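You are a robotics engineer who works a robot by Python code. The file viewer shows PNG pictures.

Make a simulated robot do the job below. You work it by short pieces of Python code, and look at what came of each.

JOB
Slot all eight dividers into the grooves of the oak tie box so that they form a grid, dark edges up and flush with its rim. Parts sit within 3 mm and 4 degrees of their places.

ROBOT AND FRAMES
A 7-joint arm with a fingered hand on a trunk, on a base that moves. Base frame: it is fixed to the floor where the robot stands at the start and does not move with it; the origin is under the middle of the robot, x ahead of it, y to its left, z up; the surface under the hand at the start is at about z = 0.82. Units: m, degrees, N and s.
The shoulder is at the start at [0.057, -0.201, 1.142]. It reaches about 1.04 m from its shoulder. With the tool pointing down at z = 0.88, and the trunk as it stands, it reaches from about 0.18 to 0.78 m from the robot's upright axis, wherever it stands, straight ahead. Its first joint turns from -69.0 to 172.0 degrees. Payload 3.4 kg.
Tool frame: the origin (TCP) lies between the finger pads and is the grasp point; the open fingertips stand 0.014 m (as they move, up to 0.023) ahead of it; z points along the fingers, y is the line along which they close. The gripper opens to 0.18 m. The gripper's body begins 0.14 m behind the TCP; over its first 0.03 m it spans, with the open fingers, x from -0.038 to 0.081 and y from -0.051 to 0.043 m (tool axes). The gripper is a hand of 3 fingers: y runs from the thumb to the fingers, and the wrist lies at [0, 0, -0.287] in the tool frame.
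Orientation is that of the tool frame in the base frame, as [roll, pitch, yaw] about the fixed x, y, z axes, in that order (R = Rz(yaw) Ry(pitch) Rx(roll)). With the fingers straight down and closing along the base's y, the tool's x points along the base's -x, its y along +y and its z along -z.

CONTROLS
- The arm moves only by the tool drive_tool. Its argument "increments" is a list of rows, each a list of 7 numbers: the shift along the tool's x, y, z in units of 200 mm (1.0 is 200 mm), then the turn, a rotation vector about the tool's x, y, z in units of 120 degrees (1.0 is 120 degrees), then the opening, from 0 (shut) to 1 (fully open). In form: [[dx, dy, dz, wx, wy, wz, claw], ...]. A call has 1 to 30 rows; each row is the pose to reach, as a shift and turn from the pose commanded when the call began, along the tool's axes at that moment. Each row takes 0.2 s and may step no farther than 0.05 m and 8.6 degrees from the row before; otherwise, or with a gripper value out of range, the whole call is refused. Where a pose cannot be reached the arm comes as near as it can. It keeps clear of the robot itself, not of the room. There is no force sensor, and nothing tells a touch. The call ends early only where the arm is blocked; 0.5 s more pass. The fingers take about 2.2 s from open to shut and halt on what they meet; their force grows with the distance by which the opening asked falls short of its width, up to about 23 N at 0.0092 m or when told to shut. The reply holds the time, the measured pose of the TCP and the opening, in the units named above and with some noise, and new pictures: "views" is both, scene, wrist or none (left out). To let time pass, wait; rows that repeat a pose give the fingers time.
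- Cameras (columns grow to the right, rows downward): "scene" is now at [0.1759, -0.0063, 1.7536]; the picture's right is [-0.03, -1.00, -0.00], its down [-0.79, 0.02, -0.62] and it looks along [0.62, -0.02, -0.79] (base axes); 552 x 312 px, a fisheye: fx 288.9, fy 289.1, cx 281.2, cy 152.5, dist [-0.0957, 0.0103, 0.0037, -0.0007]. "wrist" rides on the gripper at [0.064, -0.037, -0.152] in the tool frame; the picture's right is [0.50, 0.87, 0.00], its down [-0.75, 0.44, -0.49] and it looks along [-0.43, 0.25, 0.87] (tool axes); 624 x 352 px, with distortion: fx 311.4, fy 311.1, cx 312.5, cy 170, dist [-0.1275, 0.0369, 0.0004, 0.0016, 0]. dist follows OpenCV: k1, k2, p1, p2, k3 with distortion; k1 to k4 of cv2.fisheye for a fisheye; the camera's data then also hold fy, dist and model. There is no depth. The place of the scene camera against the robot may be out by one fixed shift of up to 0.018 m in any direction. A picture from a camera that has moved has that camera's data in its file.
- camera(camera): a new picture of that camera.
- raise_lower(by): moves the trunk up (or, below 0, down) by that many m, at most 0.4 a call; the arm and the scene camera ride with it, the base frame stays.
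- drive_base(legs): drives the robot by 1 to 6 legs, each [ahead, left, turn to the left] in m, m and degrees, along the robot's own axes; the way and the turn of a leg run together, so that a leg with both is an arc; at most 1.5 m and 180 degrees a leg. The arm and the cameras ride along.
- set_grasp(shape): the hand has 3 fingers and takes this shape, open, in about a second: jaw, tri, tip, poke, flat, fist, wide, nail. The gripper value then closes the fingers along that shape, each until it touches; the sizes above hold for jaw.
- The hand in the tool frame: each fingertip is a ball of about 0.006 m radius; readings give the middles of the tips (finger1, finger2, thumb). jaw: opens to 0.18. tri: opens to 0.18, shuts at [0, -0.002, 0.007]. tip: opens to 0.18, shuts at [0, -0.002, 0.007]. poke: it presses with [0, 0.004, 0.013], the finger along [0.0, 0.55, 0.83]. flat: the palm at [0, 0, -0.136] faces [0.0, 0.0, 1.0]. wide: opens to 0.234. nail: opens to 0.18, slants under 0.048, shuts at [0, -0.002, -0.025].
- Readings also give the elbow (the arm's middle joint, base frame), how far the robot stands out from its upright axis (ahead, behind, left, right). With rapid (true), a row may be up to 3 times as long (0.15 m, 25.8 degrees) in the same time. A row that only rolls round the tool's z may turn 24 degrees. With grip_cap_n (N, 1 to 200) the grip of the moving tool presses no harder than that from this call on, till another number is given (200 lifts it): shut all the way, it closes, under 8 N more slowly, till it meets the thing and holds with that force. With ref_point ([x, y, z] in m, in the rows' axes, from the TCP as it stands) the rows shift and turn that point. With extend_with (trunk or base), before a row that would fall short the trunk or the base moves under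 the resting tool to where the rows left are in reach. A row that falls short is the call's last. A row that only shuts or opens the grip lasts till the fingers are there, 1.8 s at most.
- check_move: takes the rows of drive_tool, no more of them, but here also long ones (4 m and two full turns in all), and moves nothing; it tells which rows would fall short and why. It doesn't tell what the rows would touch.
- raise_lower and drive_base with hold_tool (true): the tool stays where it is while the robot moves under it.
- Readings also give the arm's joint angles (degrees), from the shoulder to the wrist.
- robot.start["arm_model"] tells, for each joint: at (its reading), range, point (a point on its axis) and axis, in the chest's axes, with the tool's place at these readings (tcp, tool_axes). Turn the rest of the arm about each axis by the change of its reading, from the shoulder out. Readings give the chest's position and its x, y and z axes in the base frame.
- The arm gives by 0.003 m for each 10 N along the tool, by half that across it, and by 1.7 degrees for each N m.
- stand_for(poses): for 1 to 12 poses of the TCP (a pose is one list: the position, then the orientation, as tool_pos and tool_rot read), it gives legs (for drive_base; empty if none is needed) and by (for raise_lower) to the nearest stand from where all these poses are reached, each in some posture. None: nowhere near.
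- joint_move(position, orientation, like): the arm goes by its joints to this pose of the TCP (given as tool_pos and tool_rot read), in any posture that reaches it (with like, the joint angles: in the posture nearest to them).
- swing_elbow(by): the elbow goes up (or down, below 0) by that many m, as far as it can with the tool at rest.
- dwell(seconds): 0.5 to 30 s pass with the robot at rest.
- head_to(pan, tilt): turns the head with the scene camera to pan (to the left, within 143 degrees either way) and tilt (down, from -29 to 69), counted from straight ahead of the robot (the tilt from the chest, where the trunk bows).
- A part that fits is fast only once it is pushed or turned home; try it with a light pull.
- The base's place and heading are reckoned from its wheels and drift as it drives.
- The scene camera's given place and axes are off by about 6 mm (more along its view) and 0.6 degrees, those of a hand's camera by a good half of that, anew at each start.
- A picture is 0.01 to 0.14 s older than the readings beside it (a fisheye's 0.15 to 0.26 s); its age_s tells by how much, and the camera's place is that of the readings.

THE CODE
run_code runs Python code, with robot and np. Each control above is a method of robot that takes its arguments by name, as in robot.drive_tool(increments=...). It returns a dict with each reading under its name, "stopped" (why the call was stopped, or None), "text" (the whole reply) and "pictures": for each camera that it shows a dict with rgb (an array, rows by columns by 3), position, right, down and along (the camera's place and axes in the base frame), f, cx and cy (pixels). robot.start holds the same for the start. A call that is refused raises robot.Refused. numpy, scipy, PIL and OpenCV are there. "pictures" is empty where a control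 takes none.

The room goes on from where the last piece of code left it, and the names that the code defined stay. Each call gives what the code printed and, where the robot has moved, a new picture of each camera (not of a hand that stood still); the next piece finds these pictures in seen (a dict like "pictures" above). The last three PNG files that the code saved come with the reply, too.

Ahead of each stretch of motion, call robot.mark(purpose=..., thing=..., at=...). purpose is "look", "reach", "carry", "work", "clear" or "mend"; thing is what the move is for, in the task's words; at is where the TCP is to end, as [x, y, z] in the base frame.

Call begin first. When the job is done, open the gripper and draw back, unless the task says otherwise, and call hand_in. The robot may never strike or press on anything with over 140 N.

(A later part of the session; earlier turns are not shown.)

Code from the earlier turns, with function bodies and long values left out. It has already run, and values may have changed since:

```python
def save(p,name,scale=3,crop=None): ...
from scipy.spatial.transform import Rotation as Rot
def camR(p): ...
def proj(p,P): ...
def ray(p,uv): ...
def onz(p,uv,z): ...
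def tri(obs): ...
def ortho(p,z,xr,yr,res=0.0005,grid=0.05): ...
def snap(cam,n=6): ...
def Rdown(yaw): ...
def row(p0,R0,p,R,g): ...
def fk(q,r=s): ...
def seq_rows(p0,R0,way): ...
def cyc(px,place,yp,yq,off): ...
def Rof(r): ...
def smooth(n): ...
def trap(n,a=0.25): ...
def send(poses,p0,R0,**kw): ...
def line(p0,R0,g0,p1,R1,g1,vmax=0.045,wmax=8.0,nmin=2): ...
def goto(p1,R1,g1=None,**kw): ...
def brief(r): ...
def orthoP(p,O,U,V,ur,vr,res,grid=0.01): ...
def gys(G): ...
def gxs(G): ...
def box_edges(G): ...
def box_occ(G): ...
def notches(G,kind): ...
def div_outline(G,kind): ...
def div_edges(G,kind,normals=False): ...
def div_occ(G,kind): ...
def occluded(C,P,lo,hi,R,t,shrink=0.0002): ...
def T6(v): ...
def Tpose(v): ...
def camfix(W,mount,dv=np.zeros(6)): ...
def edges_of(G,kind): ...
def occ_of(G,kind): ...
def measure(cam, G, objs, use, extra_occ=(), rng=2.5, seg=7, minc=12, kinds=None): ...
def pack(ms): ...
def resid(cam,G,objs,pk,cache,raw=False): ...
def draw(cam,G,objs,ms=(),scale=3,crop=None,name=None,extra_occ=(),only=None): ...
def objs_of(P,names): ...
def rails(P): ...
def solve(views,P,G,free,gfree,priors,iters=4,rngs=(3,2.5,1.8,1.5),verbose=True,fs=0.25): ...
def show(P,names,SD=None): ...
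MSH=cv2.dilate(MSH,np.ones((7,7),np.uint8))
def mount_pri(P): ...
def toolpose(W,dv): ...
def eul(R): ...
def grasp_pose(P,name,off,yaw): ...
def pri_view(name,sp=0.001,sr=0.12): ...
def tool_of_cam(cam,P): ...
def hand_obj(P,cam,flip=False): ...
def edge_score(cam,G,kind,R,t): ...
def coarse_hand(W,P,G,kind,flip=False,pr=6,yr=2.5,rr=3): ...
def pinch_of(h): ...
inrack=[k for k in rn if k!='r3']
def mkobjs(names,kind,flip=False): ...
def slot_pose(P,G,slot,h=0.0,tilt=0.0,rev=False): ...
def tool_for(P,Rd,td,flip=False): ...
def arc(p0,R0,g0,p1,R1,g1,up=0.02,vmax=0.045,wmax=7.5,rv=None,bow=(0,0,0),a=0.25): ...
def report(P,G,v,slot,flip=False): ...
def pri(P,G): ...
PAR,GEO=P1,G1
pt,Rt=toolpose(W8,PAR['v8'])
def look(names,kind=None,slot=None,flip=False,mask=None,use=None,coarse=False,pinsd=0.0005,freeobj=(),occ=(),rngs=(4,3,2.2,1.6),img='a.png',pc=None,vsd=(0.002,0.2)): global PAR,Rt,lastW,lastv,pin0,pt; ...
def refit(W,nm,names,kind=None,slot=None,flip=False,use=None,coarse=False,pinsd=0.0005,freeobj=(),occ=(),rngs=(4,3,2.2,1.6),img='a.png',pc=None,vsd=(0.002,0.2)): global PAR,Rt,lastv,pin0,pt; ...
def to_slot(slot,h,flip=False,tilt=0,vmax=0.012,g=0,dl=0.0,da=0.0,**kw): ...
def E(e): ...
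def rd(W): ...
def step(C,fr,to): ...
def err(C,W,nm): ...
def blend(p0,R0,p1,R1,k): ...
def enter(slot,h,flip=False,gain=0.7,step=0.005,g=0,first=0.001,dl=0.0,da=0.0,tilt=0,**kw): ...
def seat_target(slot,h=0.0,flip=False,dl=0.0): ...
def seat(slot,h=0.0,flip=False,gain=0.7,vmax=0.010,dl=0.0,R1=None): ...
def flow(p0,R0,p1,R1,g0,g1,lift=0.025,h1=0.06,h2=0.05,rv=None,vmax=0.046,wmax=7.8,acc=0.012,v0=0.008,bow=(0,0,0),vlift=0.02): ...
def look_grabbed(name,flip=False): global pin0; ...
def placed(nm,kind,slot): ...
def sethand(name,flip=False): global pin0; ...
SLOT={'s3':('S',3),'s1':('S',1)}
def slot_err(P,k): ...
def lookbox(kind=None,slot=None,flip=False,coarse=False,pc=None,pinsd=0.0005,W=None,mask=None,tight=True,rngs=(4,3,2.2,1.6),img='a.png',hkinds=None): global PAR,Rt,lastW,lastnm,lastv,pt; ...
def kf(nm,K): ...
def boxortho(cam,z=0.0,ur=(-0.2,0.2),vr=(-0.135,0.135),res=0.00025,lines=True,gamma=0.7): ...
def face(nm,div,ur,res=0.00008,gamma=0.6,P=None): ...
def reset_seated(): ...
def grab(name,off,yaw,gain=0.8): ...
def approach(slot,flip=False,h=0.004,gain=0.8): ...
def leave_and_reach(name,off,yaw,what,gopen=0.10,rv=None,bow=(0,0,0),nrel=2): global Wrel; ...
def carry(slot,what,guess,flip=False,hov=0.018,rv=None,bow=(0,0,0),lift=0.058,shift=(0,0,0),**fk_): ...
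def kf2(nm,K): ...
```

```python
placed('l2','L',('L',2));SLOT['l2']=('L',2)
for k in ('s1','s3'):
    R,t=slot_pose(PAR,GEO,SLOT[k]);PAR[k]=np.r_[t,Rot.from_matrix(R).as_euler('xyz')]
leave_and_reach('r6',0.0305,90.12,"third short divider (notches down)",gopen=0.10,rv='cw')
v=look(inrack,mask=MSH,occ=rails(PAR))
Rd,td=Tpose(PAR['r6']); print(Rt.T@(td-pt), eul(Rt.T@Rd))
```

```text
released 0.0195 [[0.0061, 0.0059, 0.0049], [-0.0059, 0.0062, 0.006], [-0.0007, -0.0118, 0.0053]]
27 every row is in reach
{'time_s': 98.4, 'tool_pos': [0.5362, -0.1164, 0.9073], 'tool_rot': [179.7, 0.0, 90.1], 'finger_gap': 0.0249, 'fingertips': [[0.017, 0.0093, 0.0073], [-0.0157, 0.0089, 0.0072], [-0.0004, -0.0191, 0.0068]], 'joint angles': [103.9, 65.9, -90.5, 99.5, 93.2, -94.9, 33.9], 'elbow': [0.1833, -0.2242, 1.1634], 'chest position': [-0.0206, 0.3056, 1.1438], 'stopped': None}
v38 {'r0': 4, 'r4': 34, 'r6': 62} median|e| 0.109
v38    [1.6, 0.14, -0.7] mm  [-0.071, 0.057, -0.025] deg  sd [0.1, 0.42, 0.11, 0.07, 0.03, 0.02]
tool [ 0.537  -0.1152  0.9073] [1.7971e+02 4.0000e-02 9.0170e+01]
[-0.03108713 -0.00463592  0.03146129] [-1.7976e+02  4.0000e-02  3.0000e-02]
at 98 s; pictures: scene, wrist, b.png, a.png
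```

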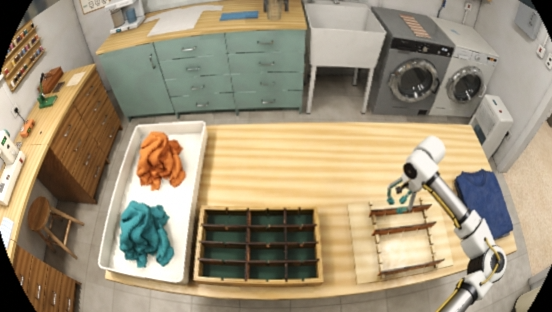

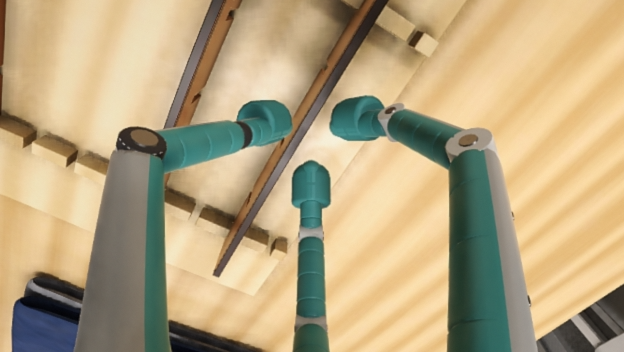

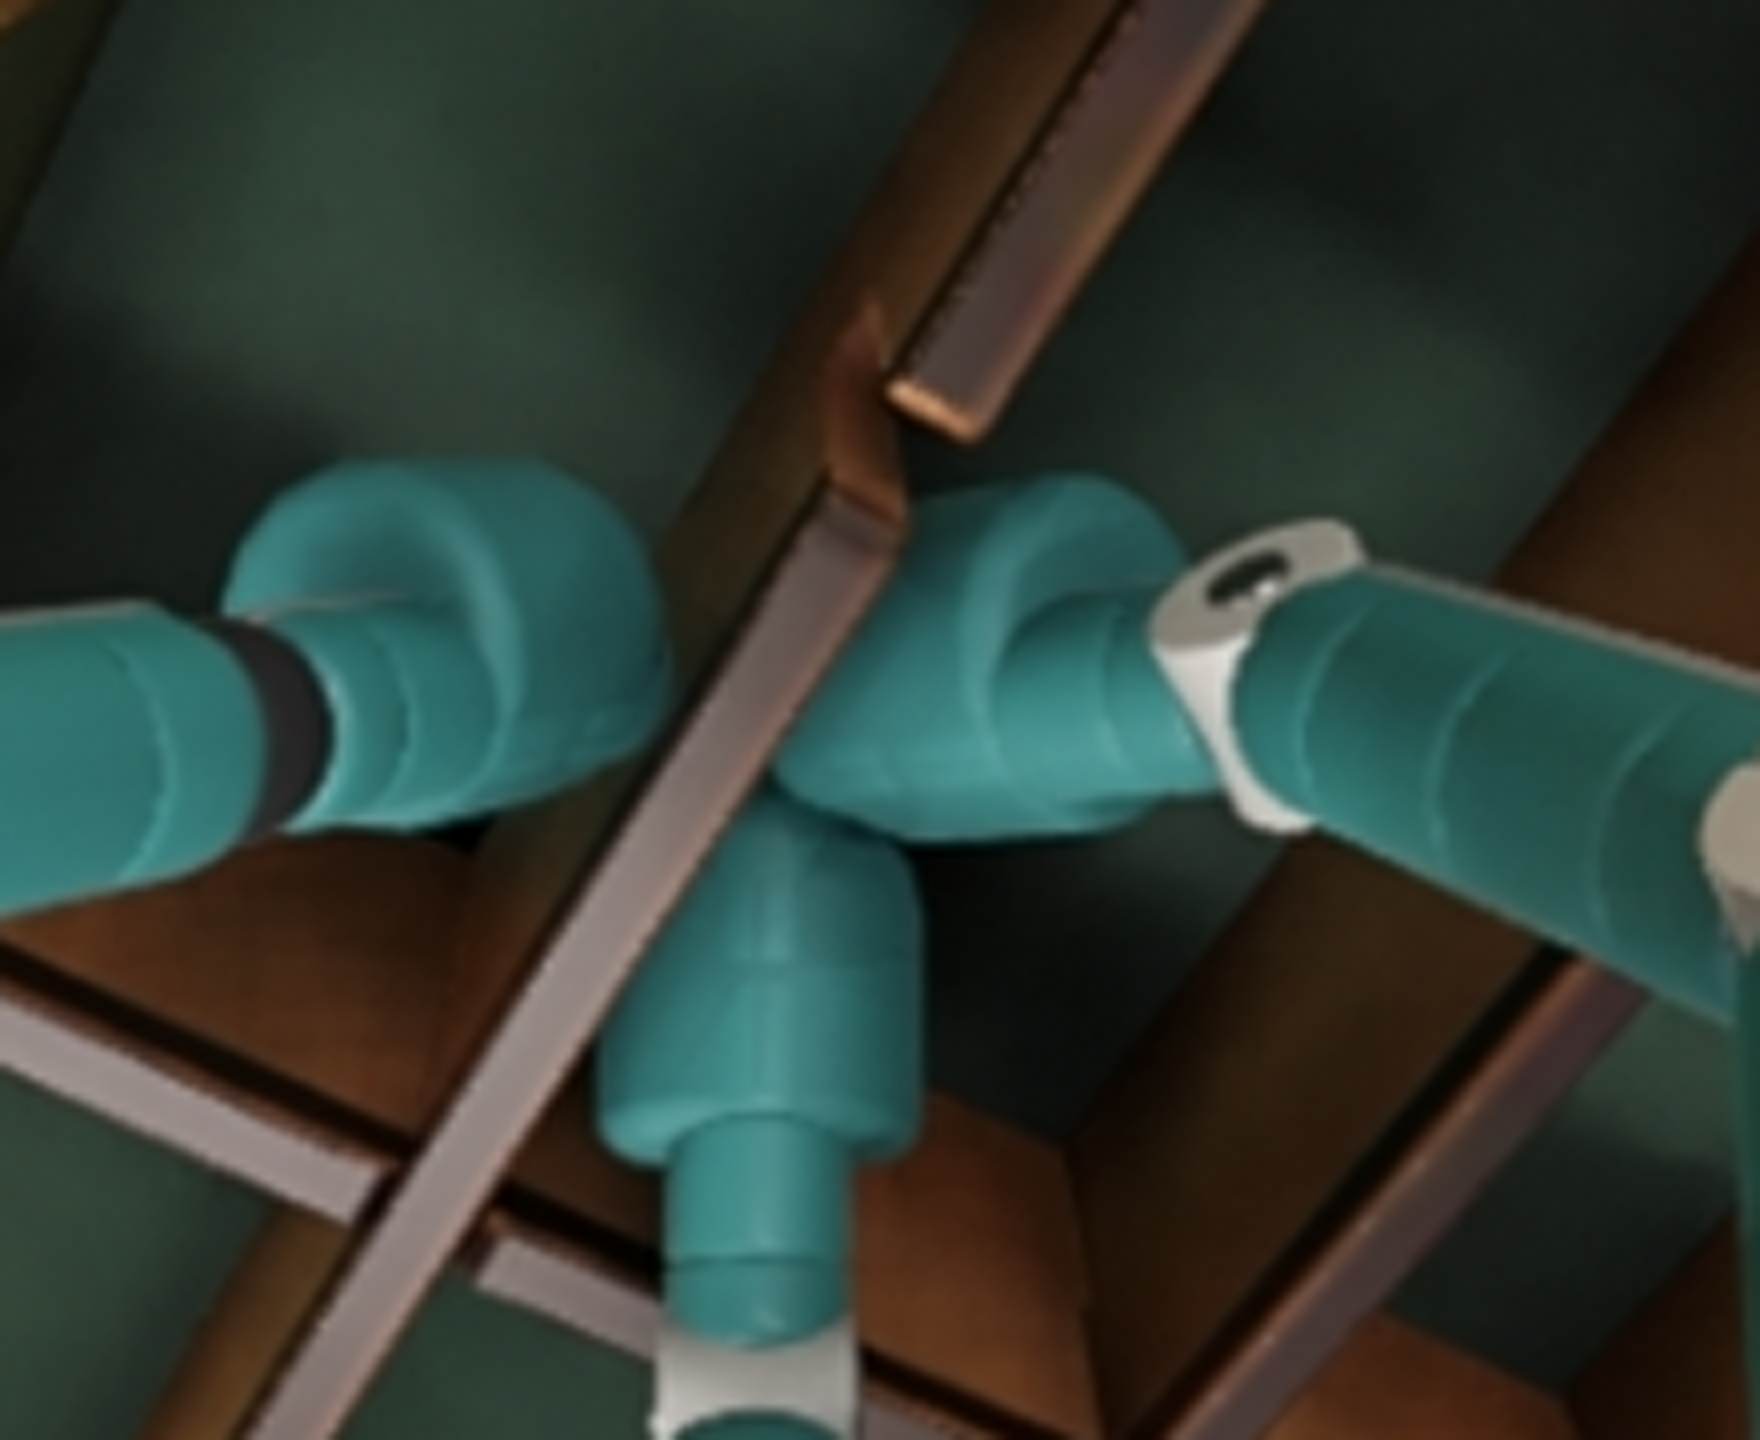

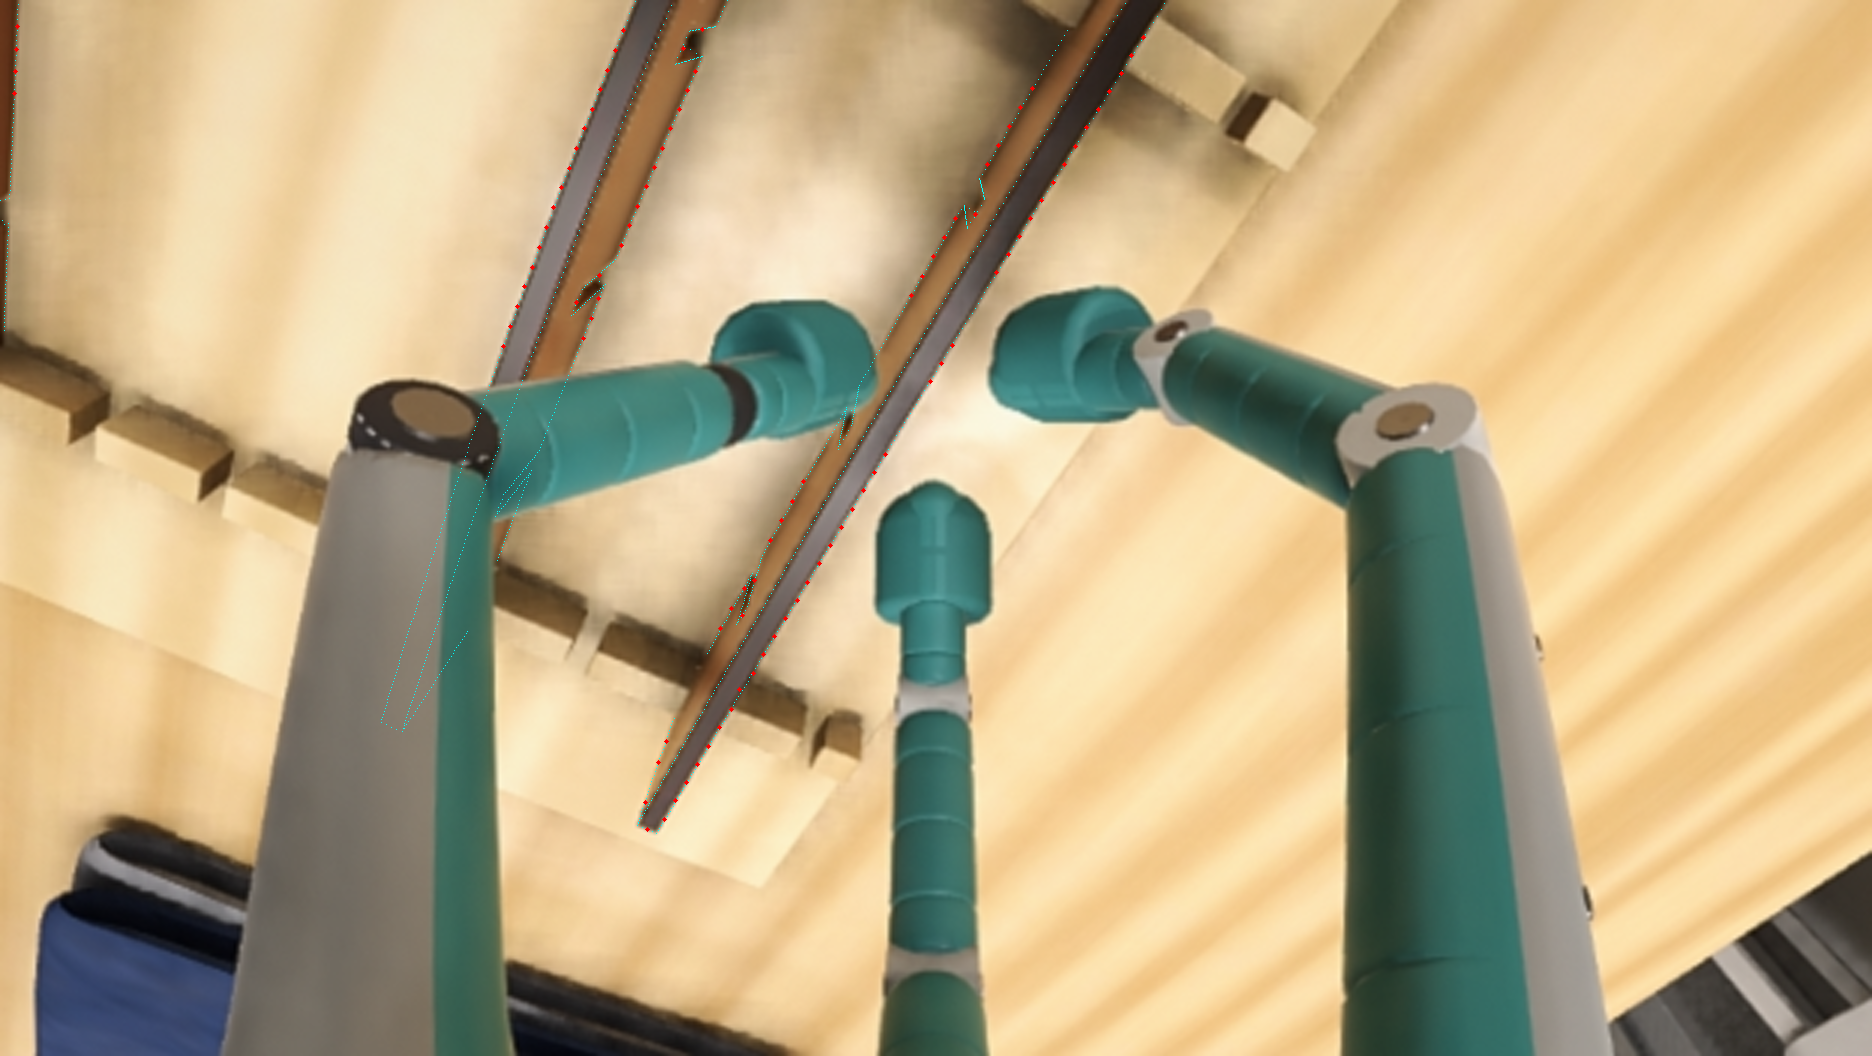

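```python
GZ=-0.003
grab('r6',0.0305,90.12)
look_grabbed('r6')
```

```text
{'time_s': 101.2, 'tool_pos': [0.5351, -0.1168, 0.8713], 'tool_rot': [-180.0, -0.1, 90.1], 'finger_gap': 0.007, 'fingertips': [[0.0039, 0.0037, 0.0067], [-0.0028, 0.003, 0.0068], [0.0001, -0.009, 0.0051]], 'joint angles': [101.8, 66.1, -93.2, 99.7, 91.8, -90.9, 33.8], 'elbow': [0.1817, -0.225, 1.1543], 'chest position': [-0.0193, 0.3054, 1.1468], 'stopped': None}
v39 {'r4': 36, 'r6': 66} median|e| 0.071
v39    [0.03, 1.35, 0.37] mm  [0.067, -0.073, 0.115] deg  sd [0.37, 0.46, 0.53, 0.12, 0.08, 0.05]
r6     [532.04, -146.51, 875.8] mm  [-0.132, -0.28, 90.155] deg  sd [0.25, 0.41, 0.75, 0.13, 0.27, 0.08]
tool [ 0.5359 -0.1162  0.8712] [-1.7983e+02 -1.3000e-01  9.0180e+01]
hand   [-30.24, -3.98, -4.62] mm  [-0.298, 0.145, 0.024] deg
at 101 s; pictures: scene, wrist, a.png
```

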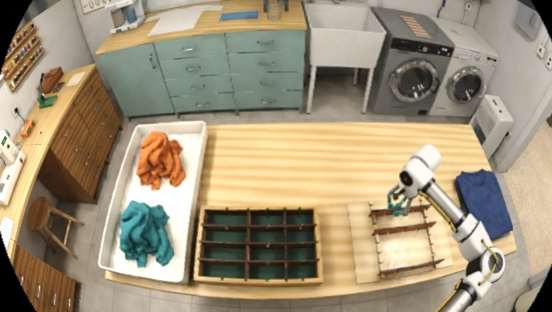

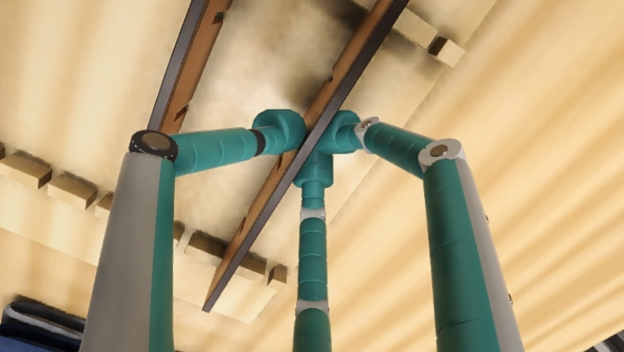

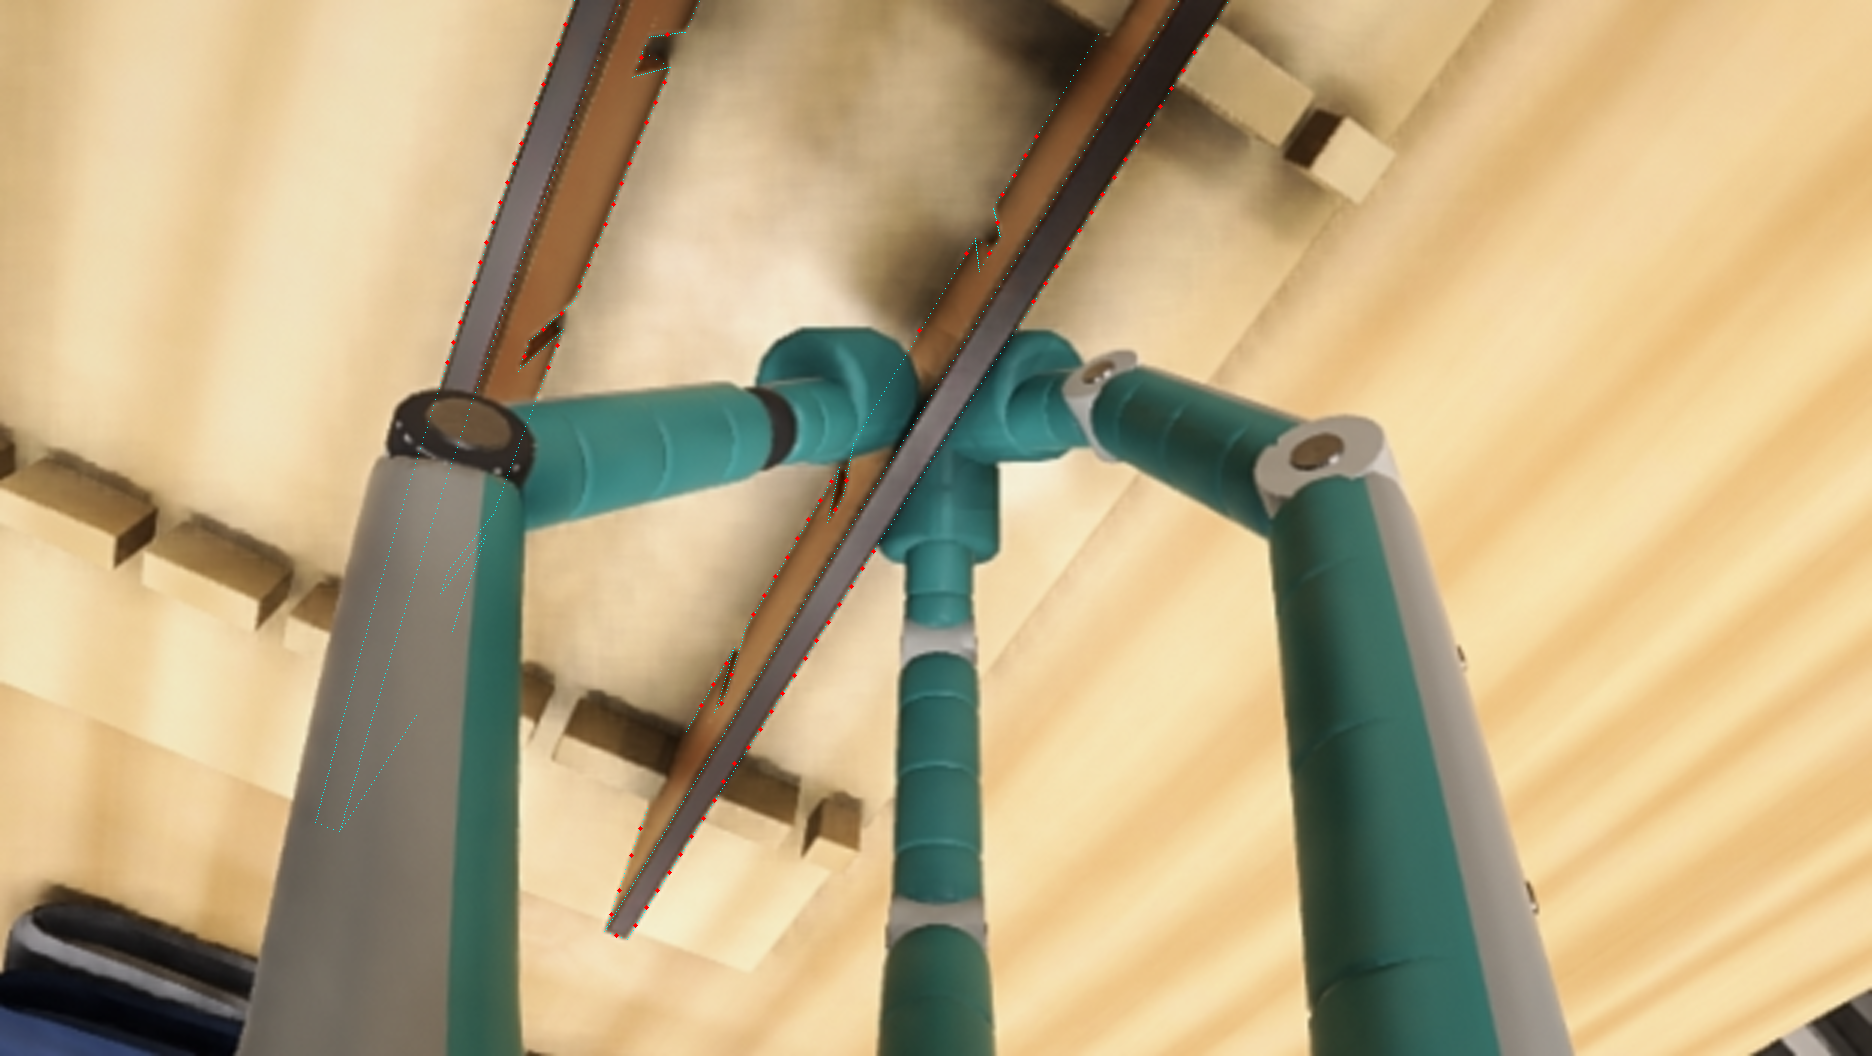

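```python
carry(('S',4),"third short divider (notches down)",[0.8,2.3,-1.2],hov=0.02)
inrack.remove('r6')
v=lookbox('D',('S',4),coarse=True,pc=dict(pr=4,yr=3.5,rr=2),pinsd=0.0007,hkinds=kf)
```

```text
20 every row is in reach
{'time_s': 105.8, 'tool_pos': [0.3971, 0.4817, 0.9435], 'tool_rot': [179.3, 2.4, 178.3], 'finger_gap': 0.0071, 'fingertips': [[0.0039, 0.0037, 0.0067], [-0.0028, 0.003, 0.0068], [0.0002, -0.0086, 0.0046]], 'joint angles': [107.0, 4.9, -85.7, 108.8, 98.4, -91.6, 16.3], 'elbow': [0.3785, 0.1113, 1.2112], 'chest position': [-0.0218, 0.31, 1.1449], 'stopped': None}
coarse [2. 0. 1.]
v40 {'l1': 42, 'l0': 25, 's3': 24, 'box': 79, 's1': 22, 'hand': 73, 'l2': 27} median|e| 0.066
v40    [0.12, 0.08, 0.39] mm  [-0.049, -0.017, 0.054] deg  sd [0.24, 0.23, 0.17, 0.04, 0.05, 0.03]
hand   [-30.52, -2.35, -2.77] mm  [4.293, 2.225, -0.609] deg  sd [0.15, 0.09, 0.33, 0.07, 0.15, 0.04]
   s3 along/across/up [-0.31  0.15  0.01] [ 0.19 -0.   -0.01]
   s1 along/across/up [-0.27 -0.11  0.02] [-0.04  0.01 -0.1 ]
   l0 along/across/up [-0.49  0.34 -0.01] [-0.05  0.    0.14]
   l1 along/across/up [-0.2  -0.12 -0.  ] [-0.15 -0.   -0.03]
   l2 along/across/up [-0.26 -0.54  0.07] [-0.12 -0.01 -0.06]
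tool [0.397  0.4821 0.943 ] [179.16   2.35 178.4 ]
pinch [30.16  0.42  9.94] [30.22 -0.3  10.7 ]
  seen end bottom   along 1.82  across 5.99  above rim 19.60
  other end bottom  along 1.80  across 2.80  above rim 18.99
  seen end top      along 1.90  across 2.99  above rim 68.89
  other end top     along 1.88  across -0.20  above rim 68.28
  rel. angles [ 3.48  0.14 -0.71]
at 106 s; pictures: scene, wrist, a.png
```

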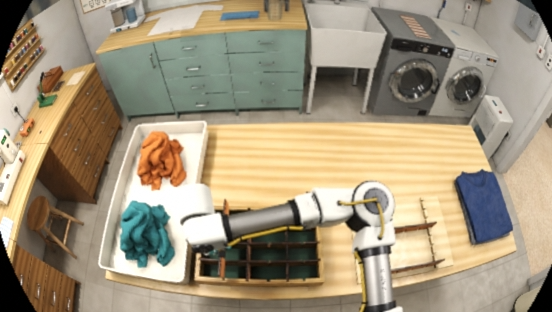

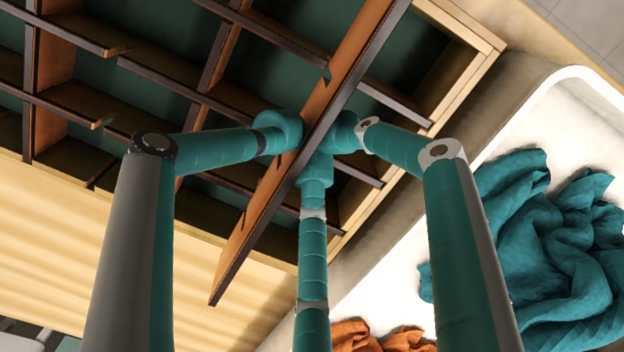

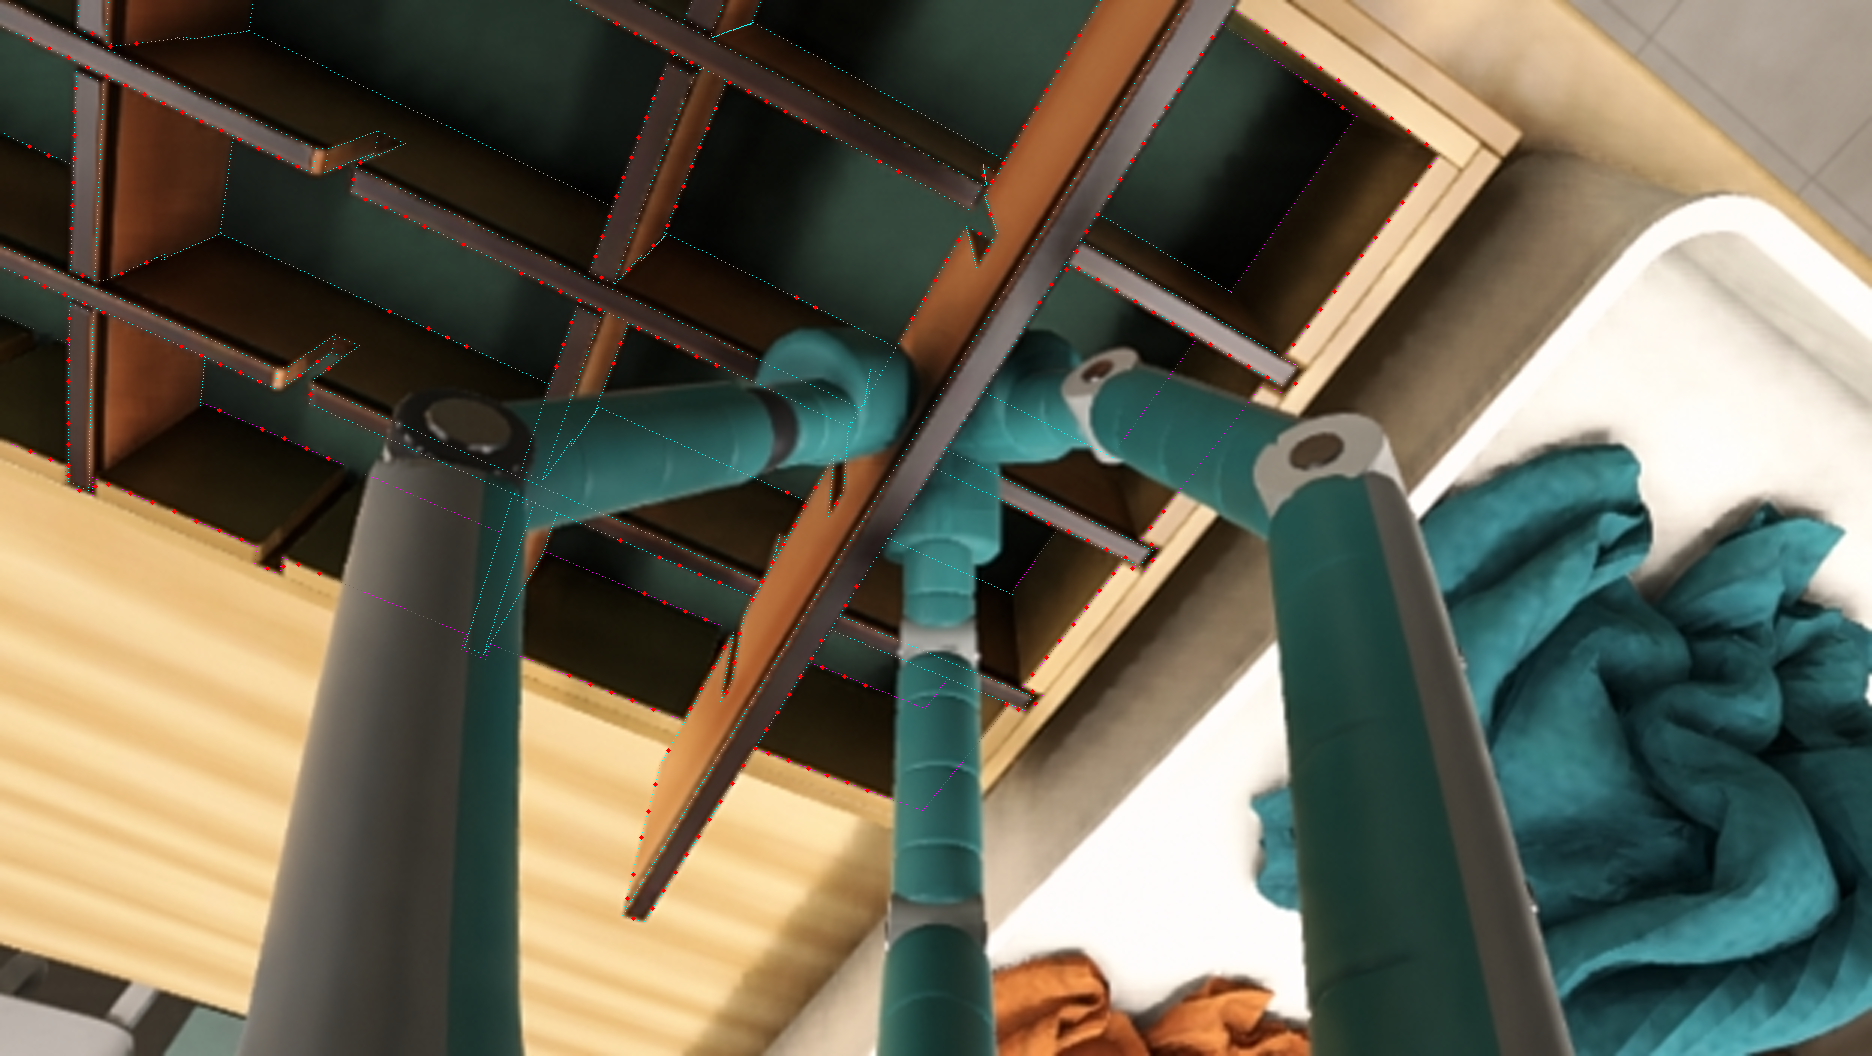

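```python
pin0=pinch_of(PAR['hand'])
approach(('S',4),gain=0.95)
v=lookbox('D',('S',4),hkinds=kf,rngs=(3.5,2.5,1.8,1.6))
```

```text
{'time_s': 106.9, 'tool_pos': [0.3998, 0.4852, 0.9287], 'tool_rot': [175.9, 2.2, 179.1], 'finger_gap': 0.0071, 'fingertips': [[0.0039, 0.0037, 0.0067], [-0.0028, 0.003, 0.0068], [0.0002, -0.0086, 0.0046]], 'joint angles': [104.7, 7.0, -86.1, 110.9, 95.5, -88.5, 15.4], 'elbow': [0.3786, 0.098, 1.1976], 'chest position': [-0.0216, 0.3097, 1.1449], 'stopped': None}
v41 {'l1': 34, 'l0': 31, 's3': 27, 'box': 77, 's1': 4, 'hand': 72, 'l2': 24} median|e| 0.065
v41    [0.58, -1.35, 0.67] mm  [0.012, -0.131, 0.073] deg  sd [0.26, 0.24, 0.16, 0.04, 0.06, 0.03]
hand   [-30.6, -2.28, -2.59] mm  [4.444, 2.212, -0.562] deg  sd [0.16, 0.07, 0.26, 0.06, 0.12, 0.03]
   s3 along/across/up [-0.01 -0.06 -0.  ] [ 0.28  0.   -0.03]
   s1 along/across/up [-0.32  0.05  0.01] [ 0.23  0.   -0.  ]
   l0 along/across/up [-0.6   0.49 -0.02] [-0.09  0.    0.12]
   l1 along/across/up [ 0.07  0.07 -0.02] [ 0.02 -0.   -0.03]
   l2 along/across/up [-0.28 -0.57  0.06] [ 0.02  0.   -0.01]
tool [0.3997 0.484  0.9282] [175.87   2.2  179.06]
pinch [30.25  0.33  9.77] [30.16  0.42  9.94]
  seen end bottom   along -0.96  across -0.51  above rim 4.06
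  other end bottom  along -0.96  across -0.43  above rim 3.90
  seen end top      along -0.93  across -0.80  above rim 53.44
  other end top     along -0.93  across -0.72  above rim 53.28
  rel. angles [0.34 0.04 0.02]
at 107 s; pictures: scene, wrist, a.png
```

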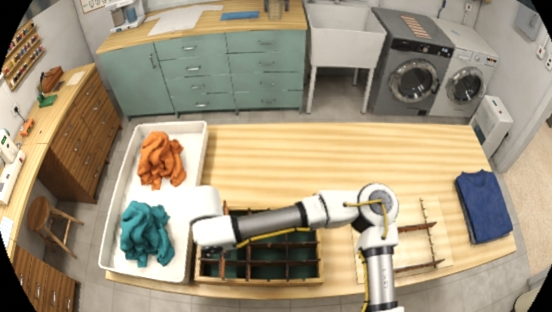

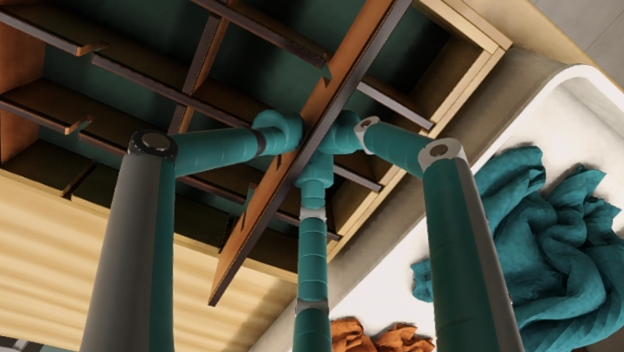

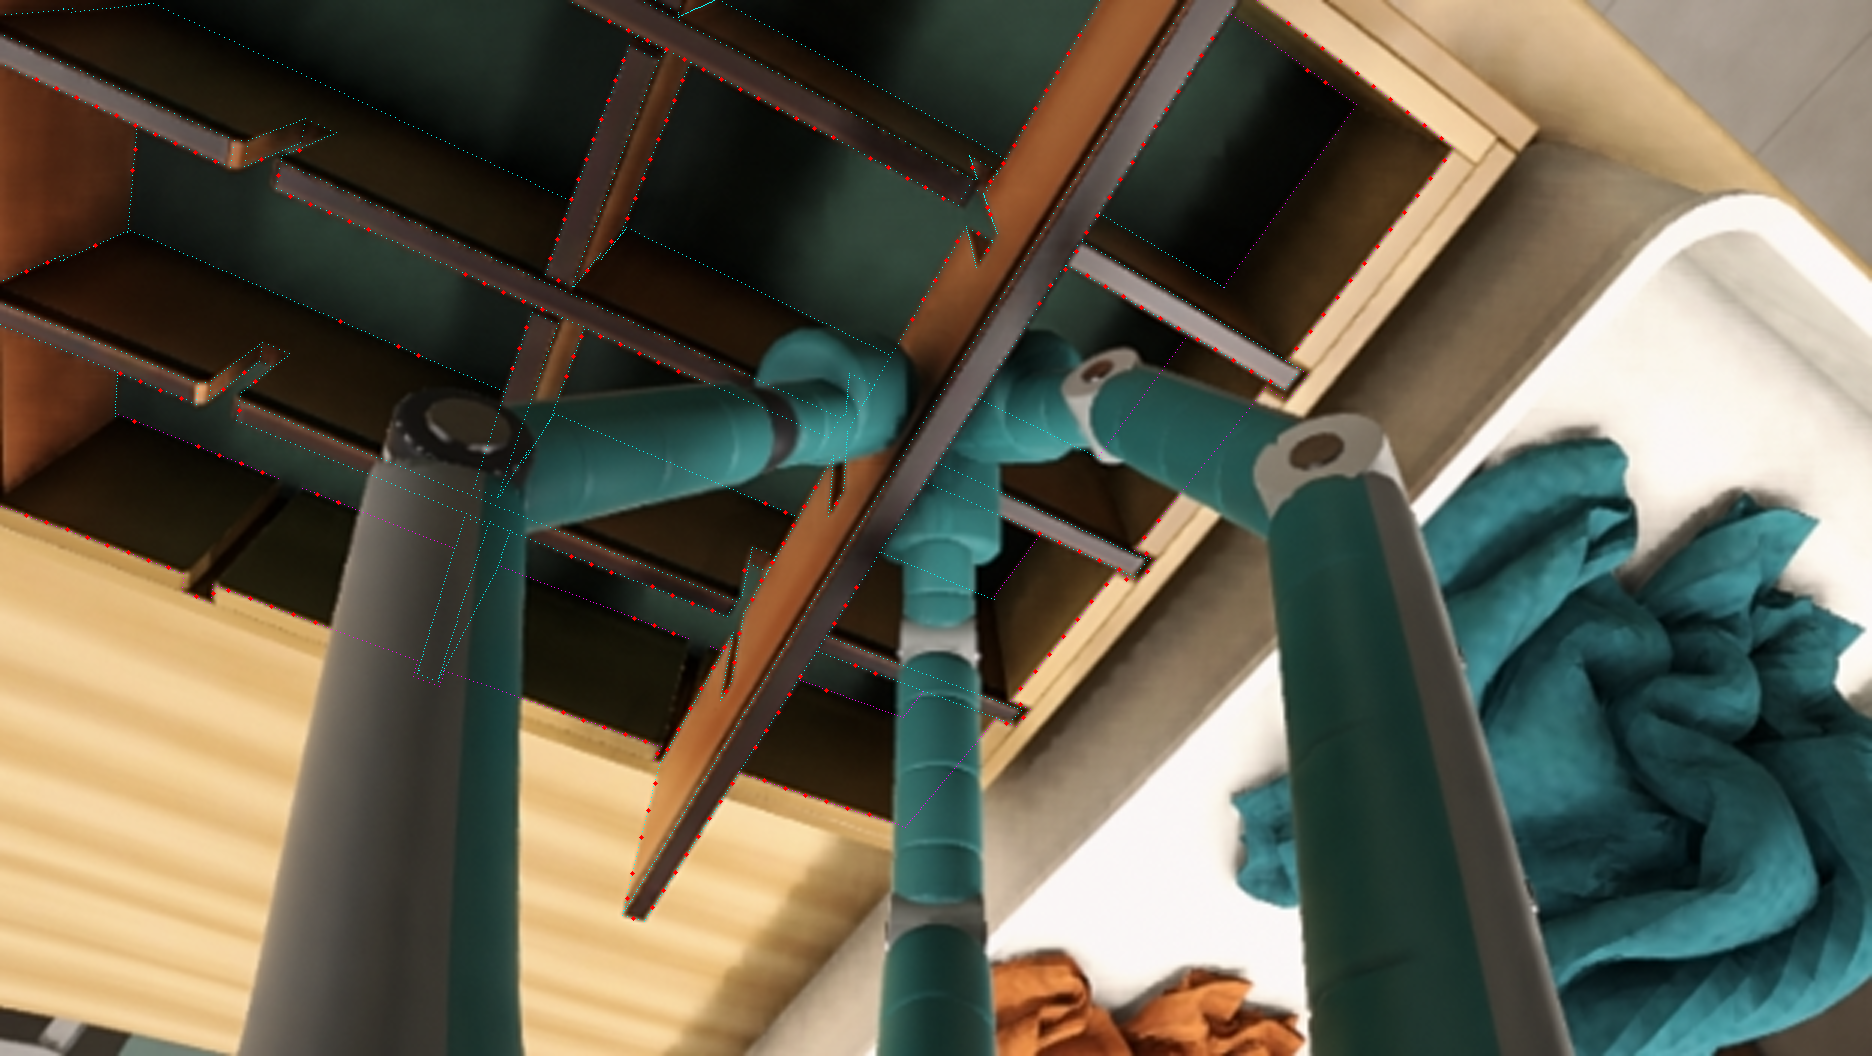

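```python
enter(('S',4),GEO['H']-0.018,step=0.006,gain=0.4,first=0.001)
v=lookbox('D',('S',4),hkinds=kf,coarse=True,pc=dict(pr=4,yr=0.75,rr=2),rngs=(3,2.2,1.8,1.6))
```

```text
{'time_s': 108.4, 'tool_pos': [0.4001, 0.4826, 0.9062], 'tool_rot': [175.8, 2.1, 179.1], 'finger_gap': 0.0071, 'fingertips': [[0.0039, 0.0037, 0.0067], [-0.0028, 0.003, 0.0068], [0.0002, -0.0086, 0.0046]], 'joint angles': [102.8, 7.2, -87.9, 111.5, 93.1, -87.3, 15.6], 'elbow': [0.3813, 0.097, 1.1822], 'chest position': [-0.0217, 0.3097, 1.1449], 'stopped': None}
coarse [0. 0. 0.]
v42 {'l1': 30, 'l0': 26, 's3': 20, 'box': 84, 's1': 2, 'hand': 62, 'l2': 33} median|e| 0.073
v42    [-1.17, -1.23, 0.03] mm  [-0.015, -0.117, -0.026] deg  sd [0.23, 0.23, 0.15, 0.04, 0.05, 0.04]
hand   [-30.64, -2.31, -2.57] mm  [4.51, 2.493, -0.477] deg  sd [0.34, 0.07, 0.27, 0.08, 0.15, 0.04]
   s3 along/across/up [-0.19 -0.01  0.  ] [ 0.26  0.   -0.02]
   s1 along/across/up [0.   0.09 0.01] [ 0.19  0.   -0.01]
   l0 along/across/up [-0.    0.44 -0.02] [0.01 0.   0.14]
   l1 along/across/up [ 0.01 -0.12 -0.01] [-0.03 -0.   -0.01]
   l2 along/across/up [-0.33 -0.75  0.14] [ 0.28  0.   -0.01]
tool [0.3999 0.4834 0.906 ] [175.83   2.13 179.05]
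pinch [30.24  0.34  9.9 ] [30.16  0.42  9.94]
  seen end bottom   along -0.99  across 0.29  above rim -18.98
  other end bottom  along -0.99  across 0.05  above rim -17.56
  seen end top      along -1.26  across -0.02  above rim 30.40
  other end top     along -1.26  across -0.27  above rim 31.82
  rel. angles [ 0.36 -0.32 -0.06]
at 108 s; pictures: scene, wrist, a.png
```

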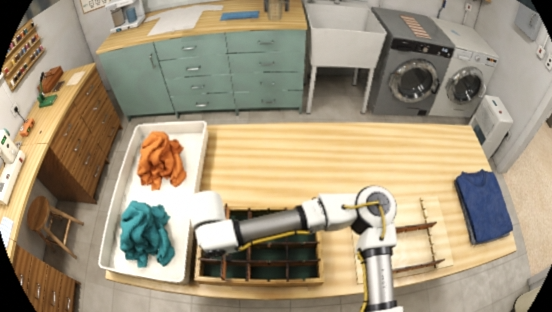

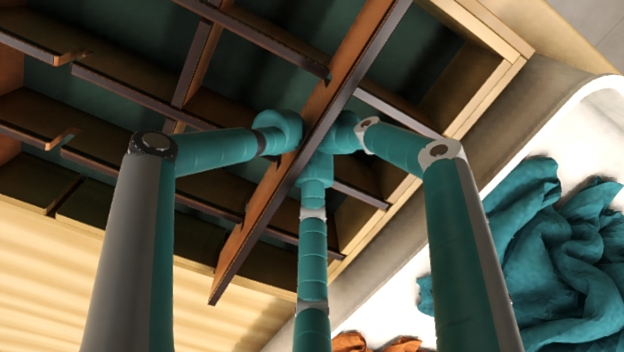

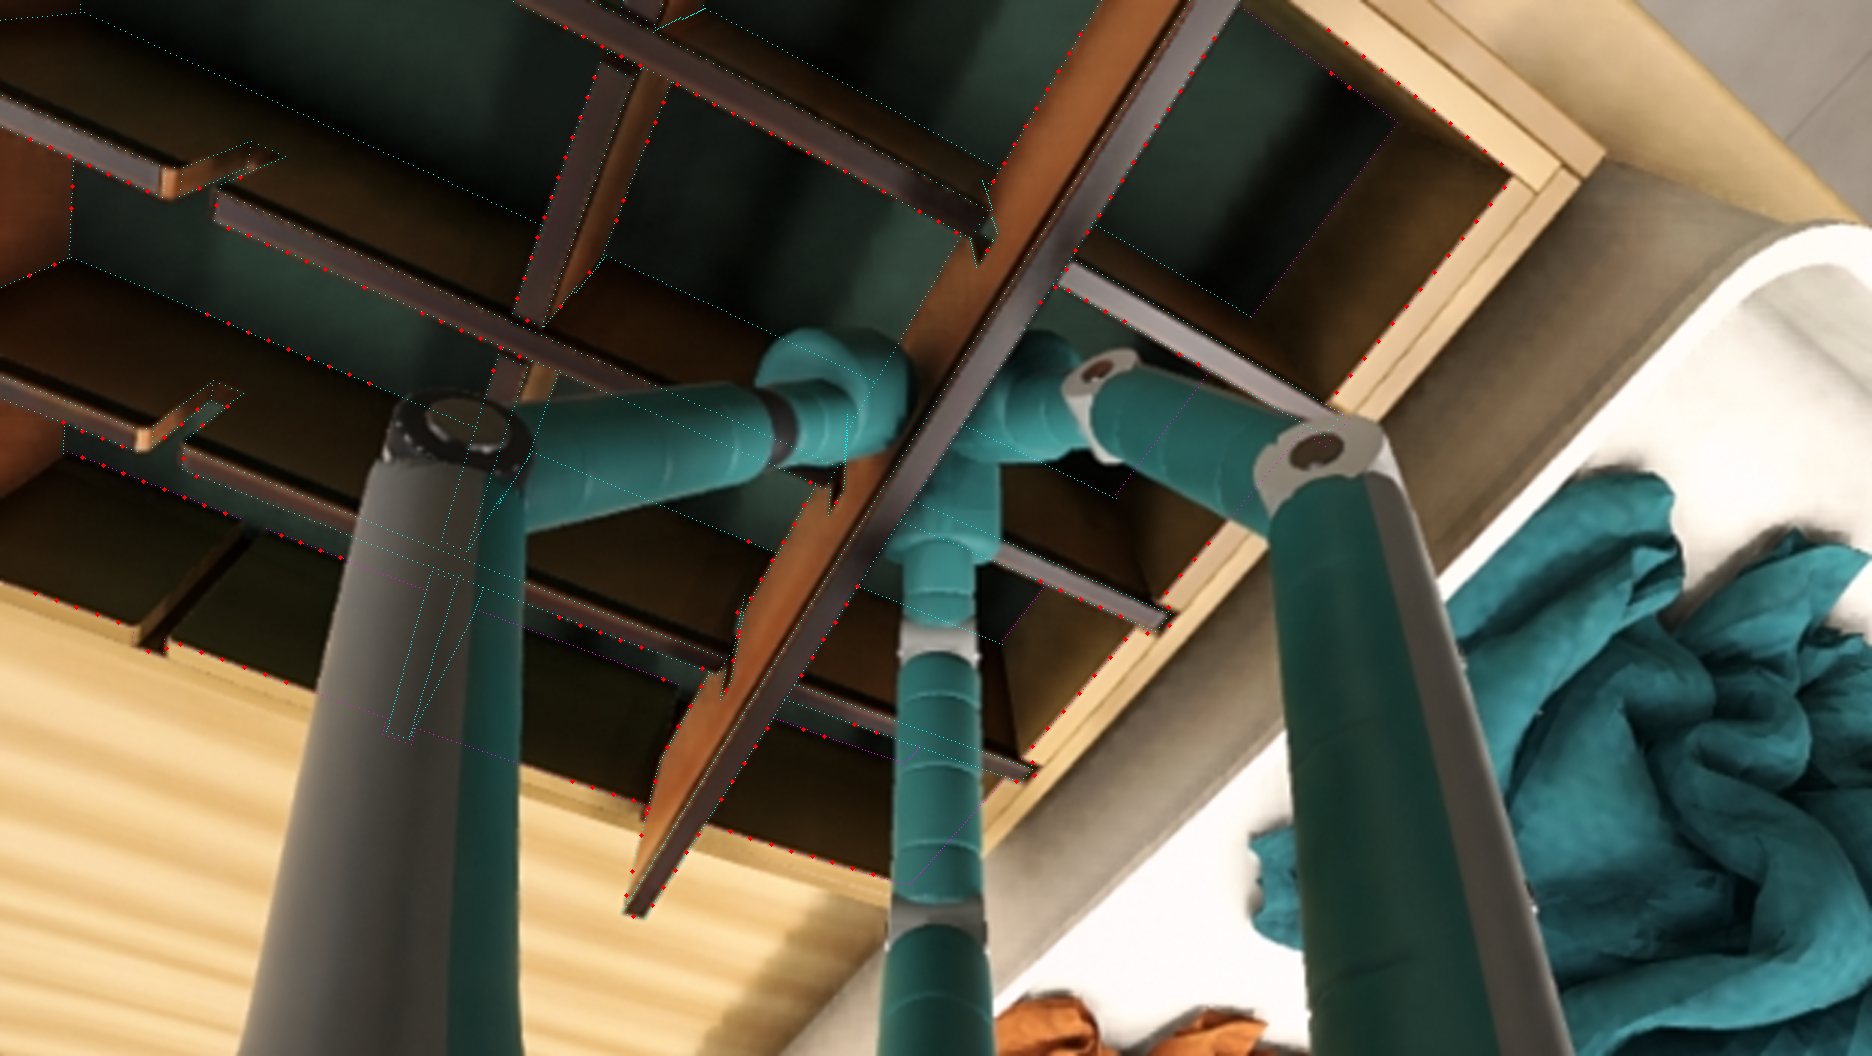

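```python
enter(('S',4),0.010,step=0.005,gain=0.85,first=0.001,tilt=-0.2)
v=lookbox('D',('S',4),hkinds=kf,coarse=True,pc=dict(pr=4,yr=0.75,rr=2),rngs=(3,2.2,1.8,1.6))
save(lastW,'b.png',8,(220,50,440,230))
```

```text
{'time_s': 110.1, 'tool_pos': [0.3996, 0.4845, 0.8854], 'tool_rot': [175.3, 2.3, 178.9], 'finger_gap': 0.007, 'fingertips': [[0.0039, 0.0037, 0.0067], [-0.0028, 0.003, 0.0068], [0.0002, -0.0086, 0.0046]], 'joint angles': [101.1, 7.5, -89.5, 112.4, 90.4, -85.8, 16.2], 'elbow': [0.3813, 0.0932, 1.1689], 'chest position': [-0.0217, 0.3096, 1.1449], 'stopped': None}
coarse [0. 0. 0.]
v43 {'l1': 36, 'l0': 25, 's3': 16, 'box': 77, 'hand': 40, 'l2': 47} median|e| 0.066
v43    [-0.57, -0.62, 0.17] mm  [0.039, -0.091, -0.053] deg  sd [0.19, 0.21, 0.13, 0.03, 0.05, 0.04]
hand   [-30.54, -2.33, -2.91] mm  [4.934, 1.999, -0.356] deg  sd [0.34, 0.08, 0.28, 0.15, 0.16, 0.04]
   s3 along/across/up [-0.17 -0.01  0.  ] [ 0.37  0.   -0.06]
   s1 along/across/up [0. 0. 0.] [-0. -0. -0.]
   l0 along/across/up [-0.    0.44 -0.02] [0.02 0.   0.06]
   l1 along/across/up [ 0.35 -0.16  0.  ] [0.16 0.   0.03]
   l2 along/across/up [ 0.04 -0.73  0.23] [ 0.44 -0.   -0.01]
tool [0.3991 0.4836 0.8853] [175.38   2.36 178.99]
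pinch [30.22  0.38  9.97] [30.16  0.42  9.94]
  seen end bottom   along -0.60  across 0.61  above rim -37.65
  other end bottom  along -0.61  across -0.52  above rim -39.43
  seen end top      along -0.26  across 0.32  above rim 11.73
  other end top     along -0.27  across -0.81  above rim 9.95
  rel. angles [ 0.33  0.4  -0.25]
at 110 s; pictures: scene, wrist, a.png, b.png
```

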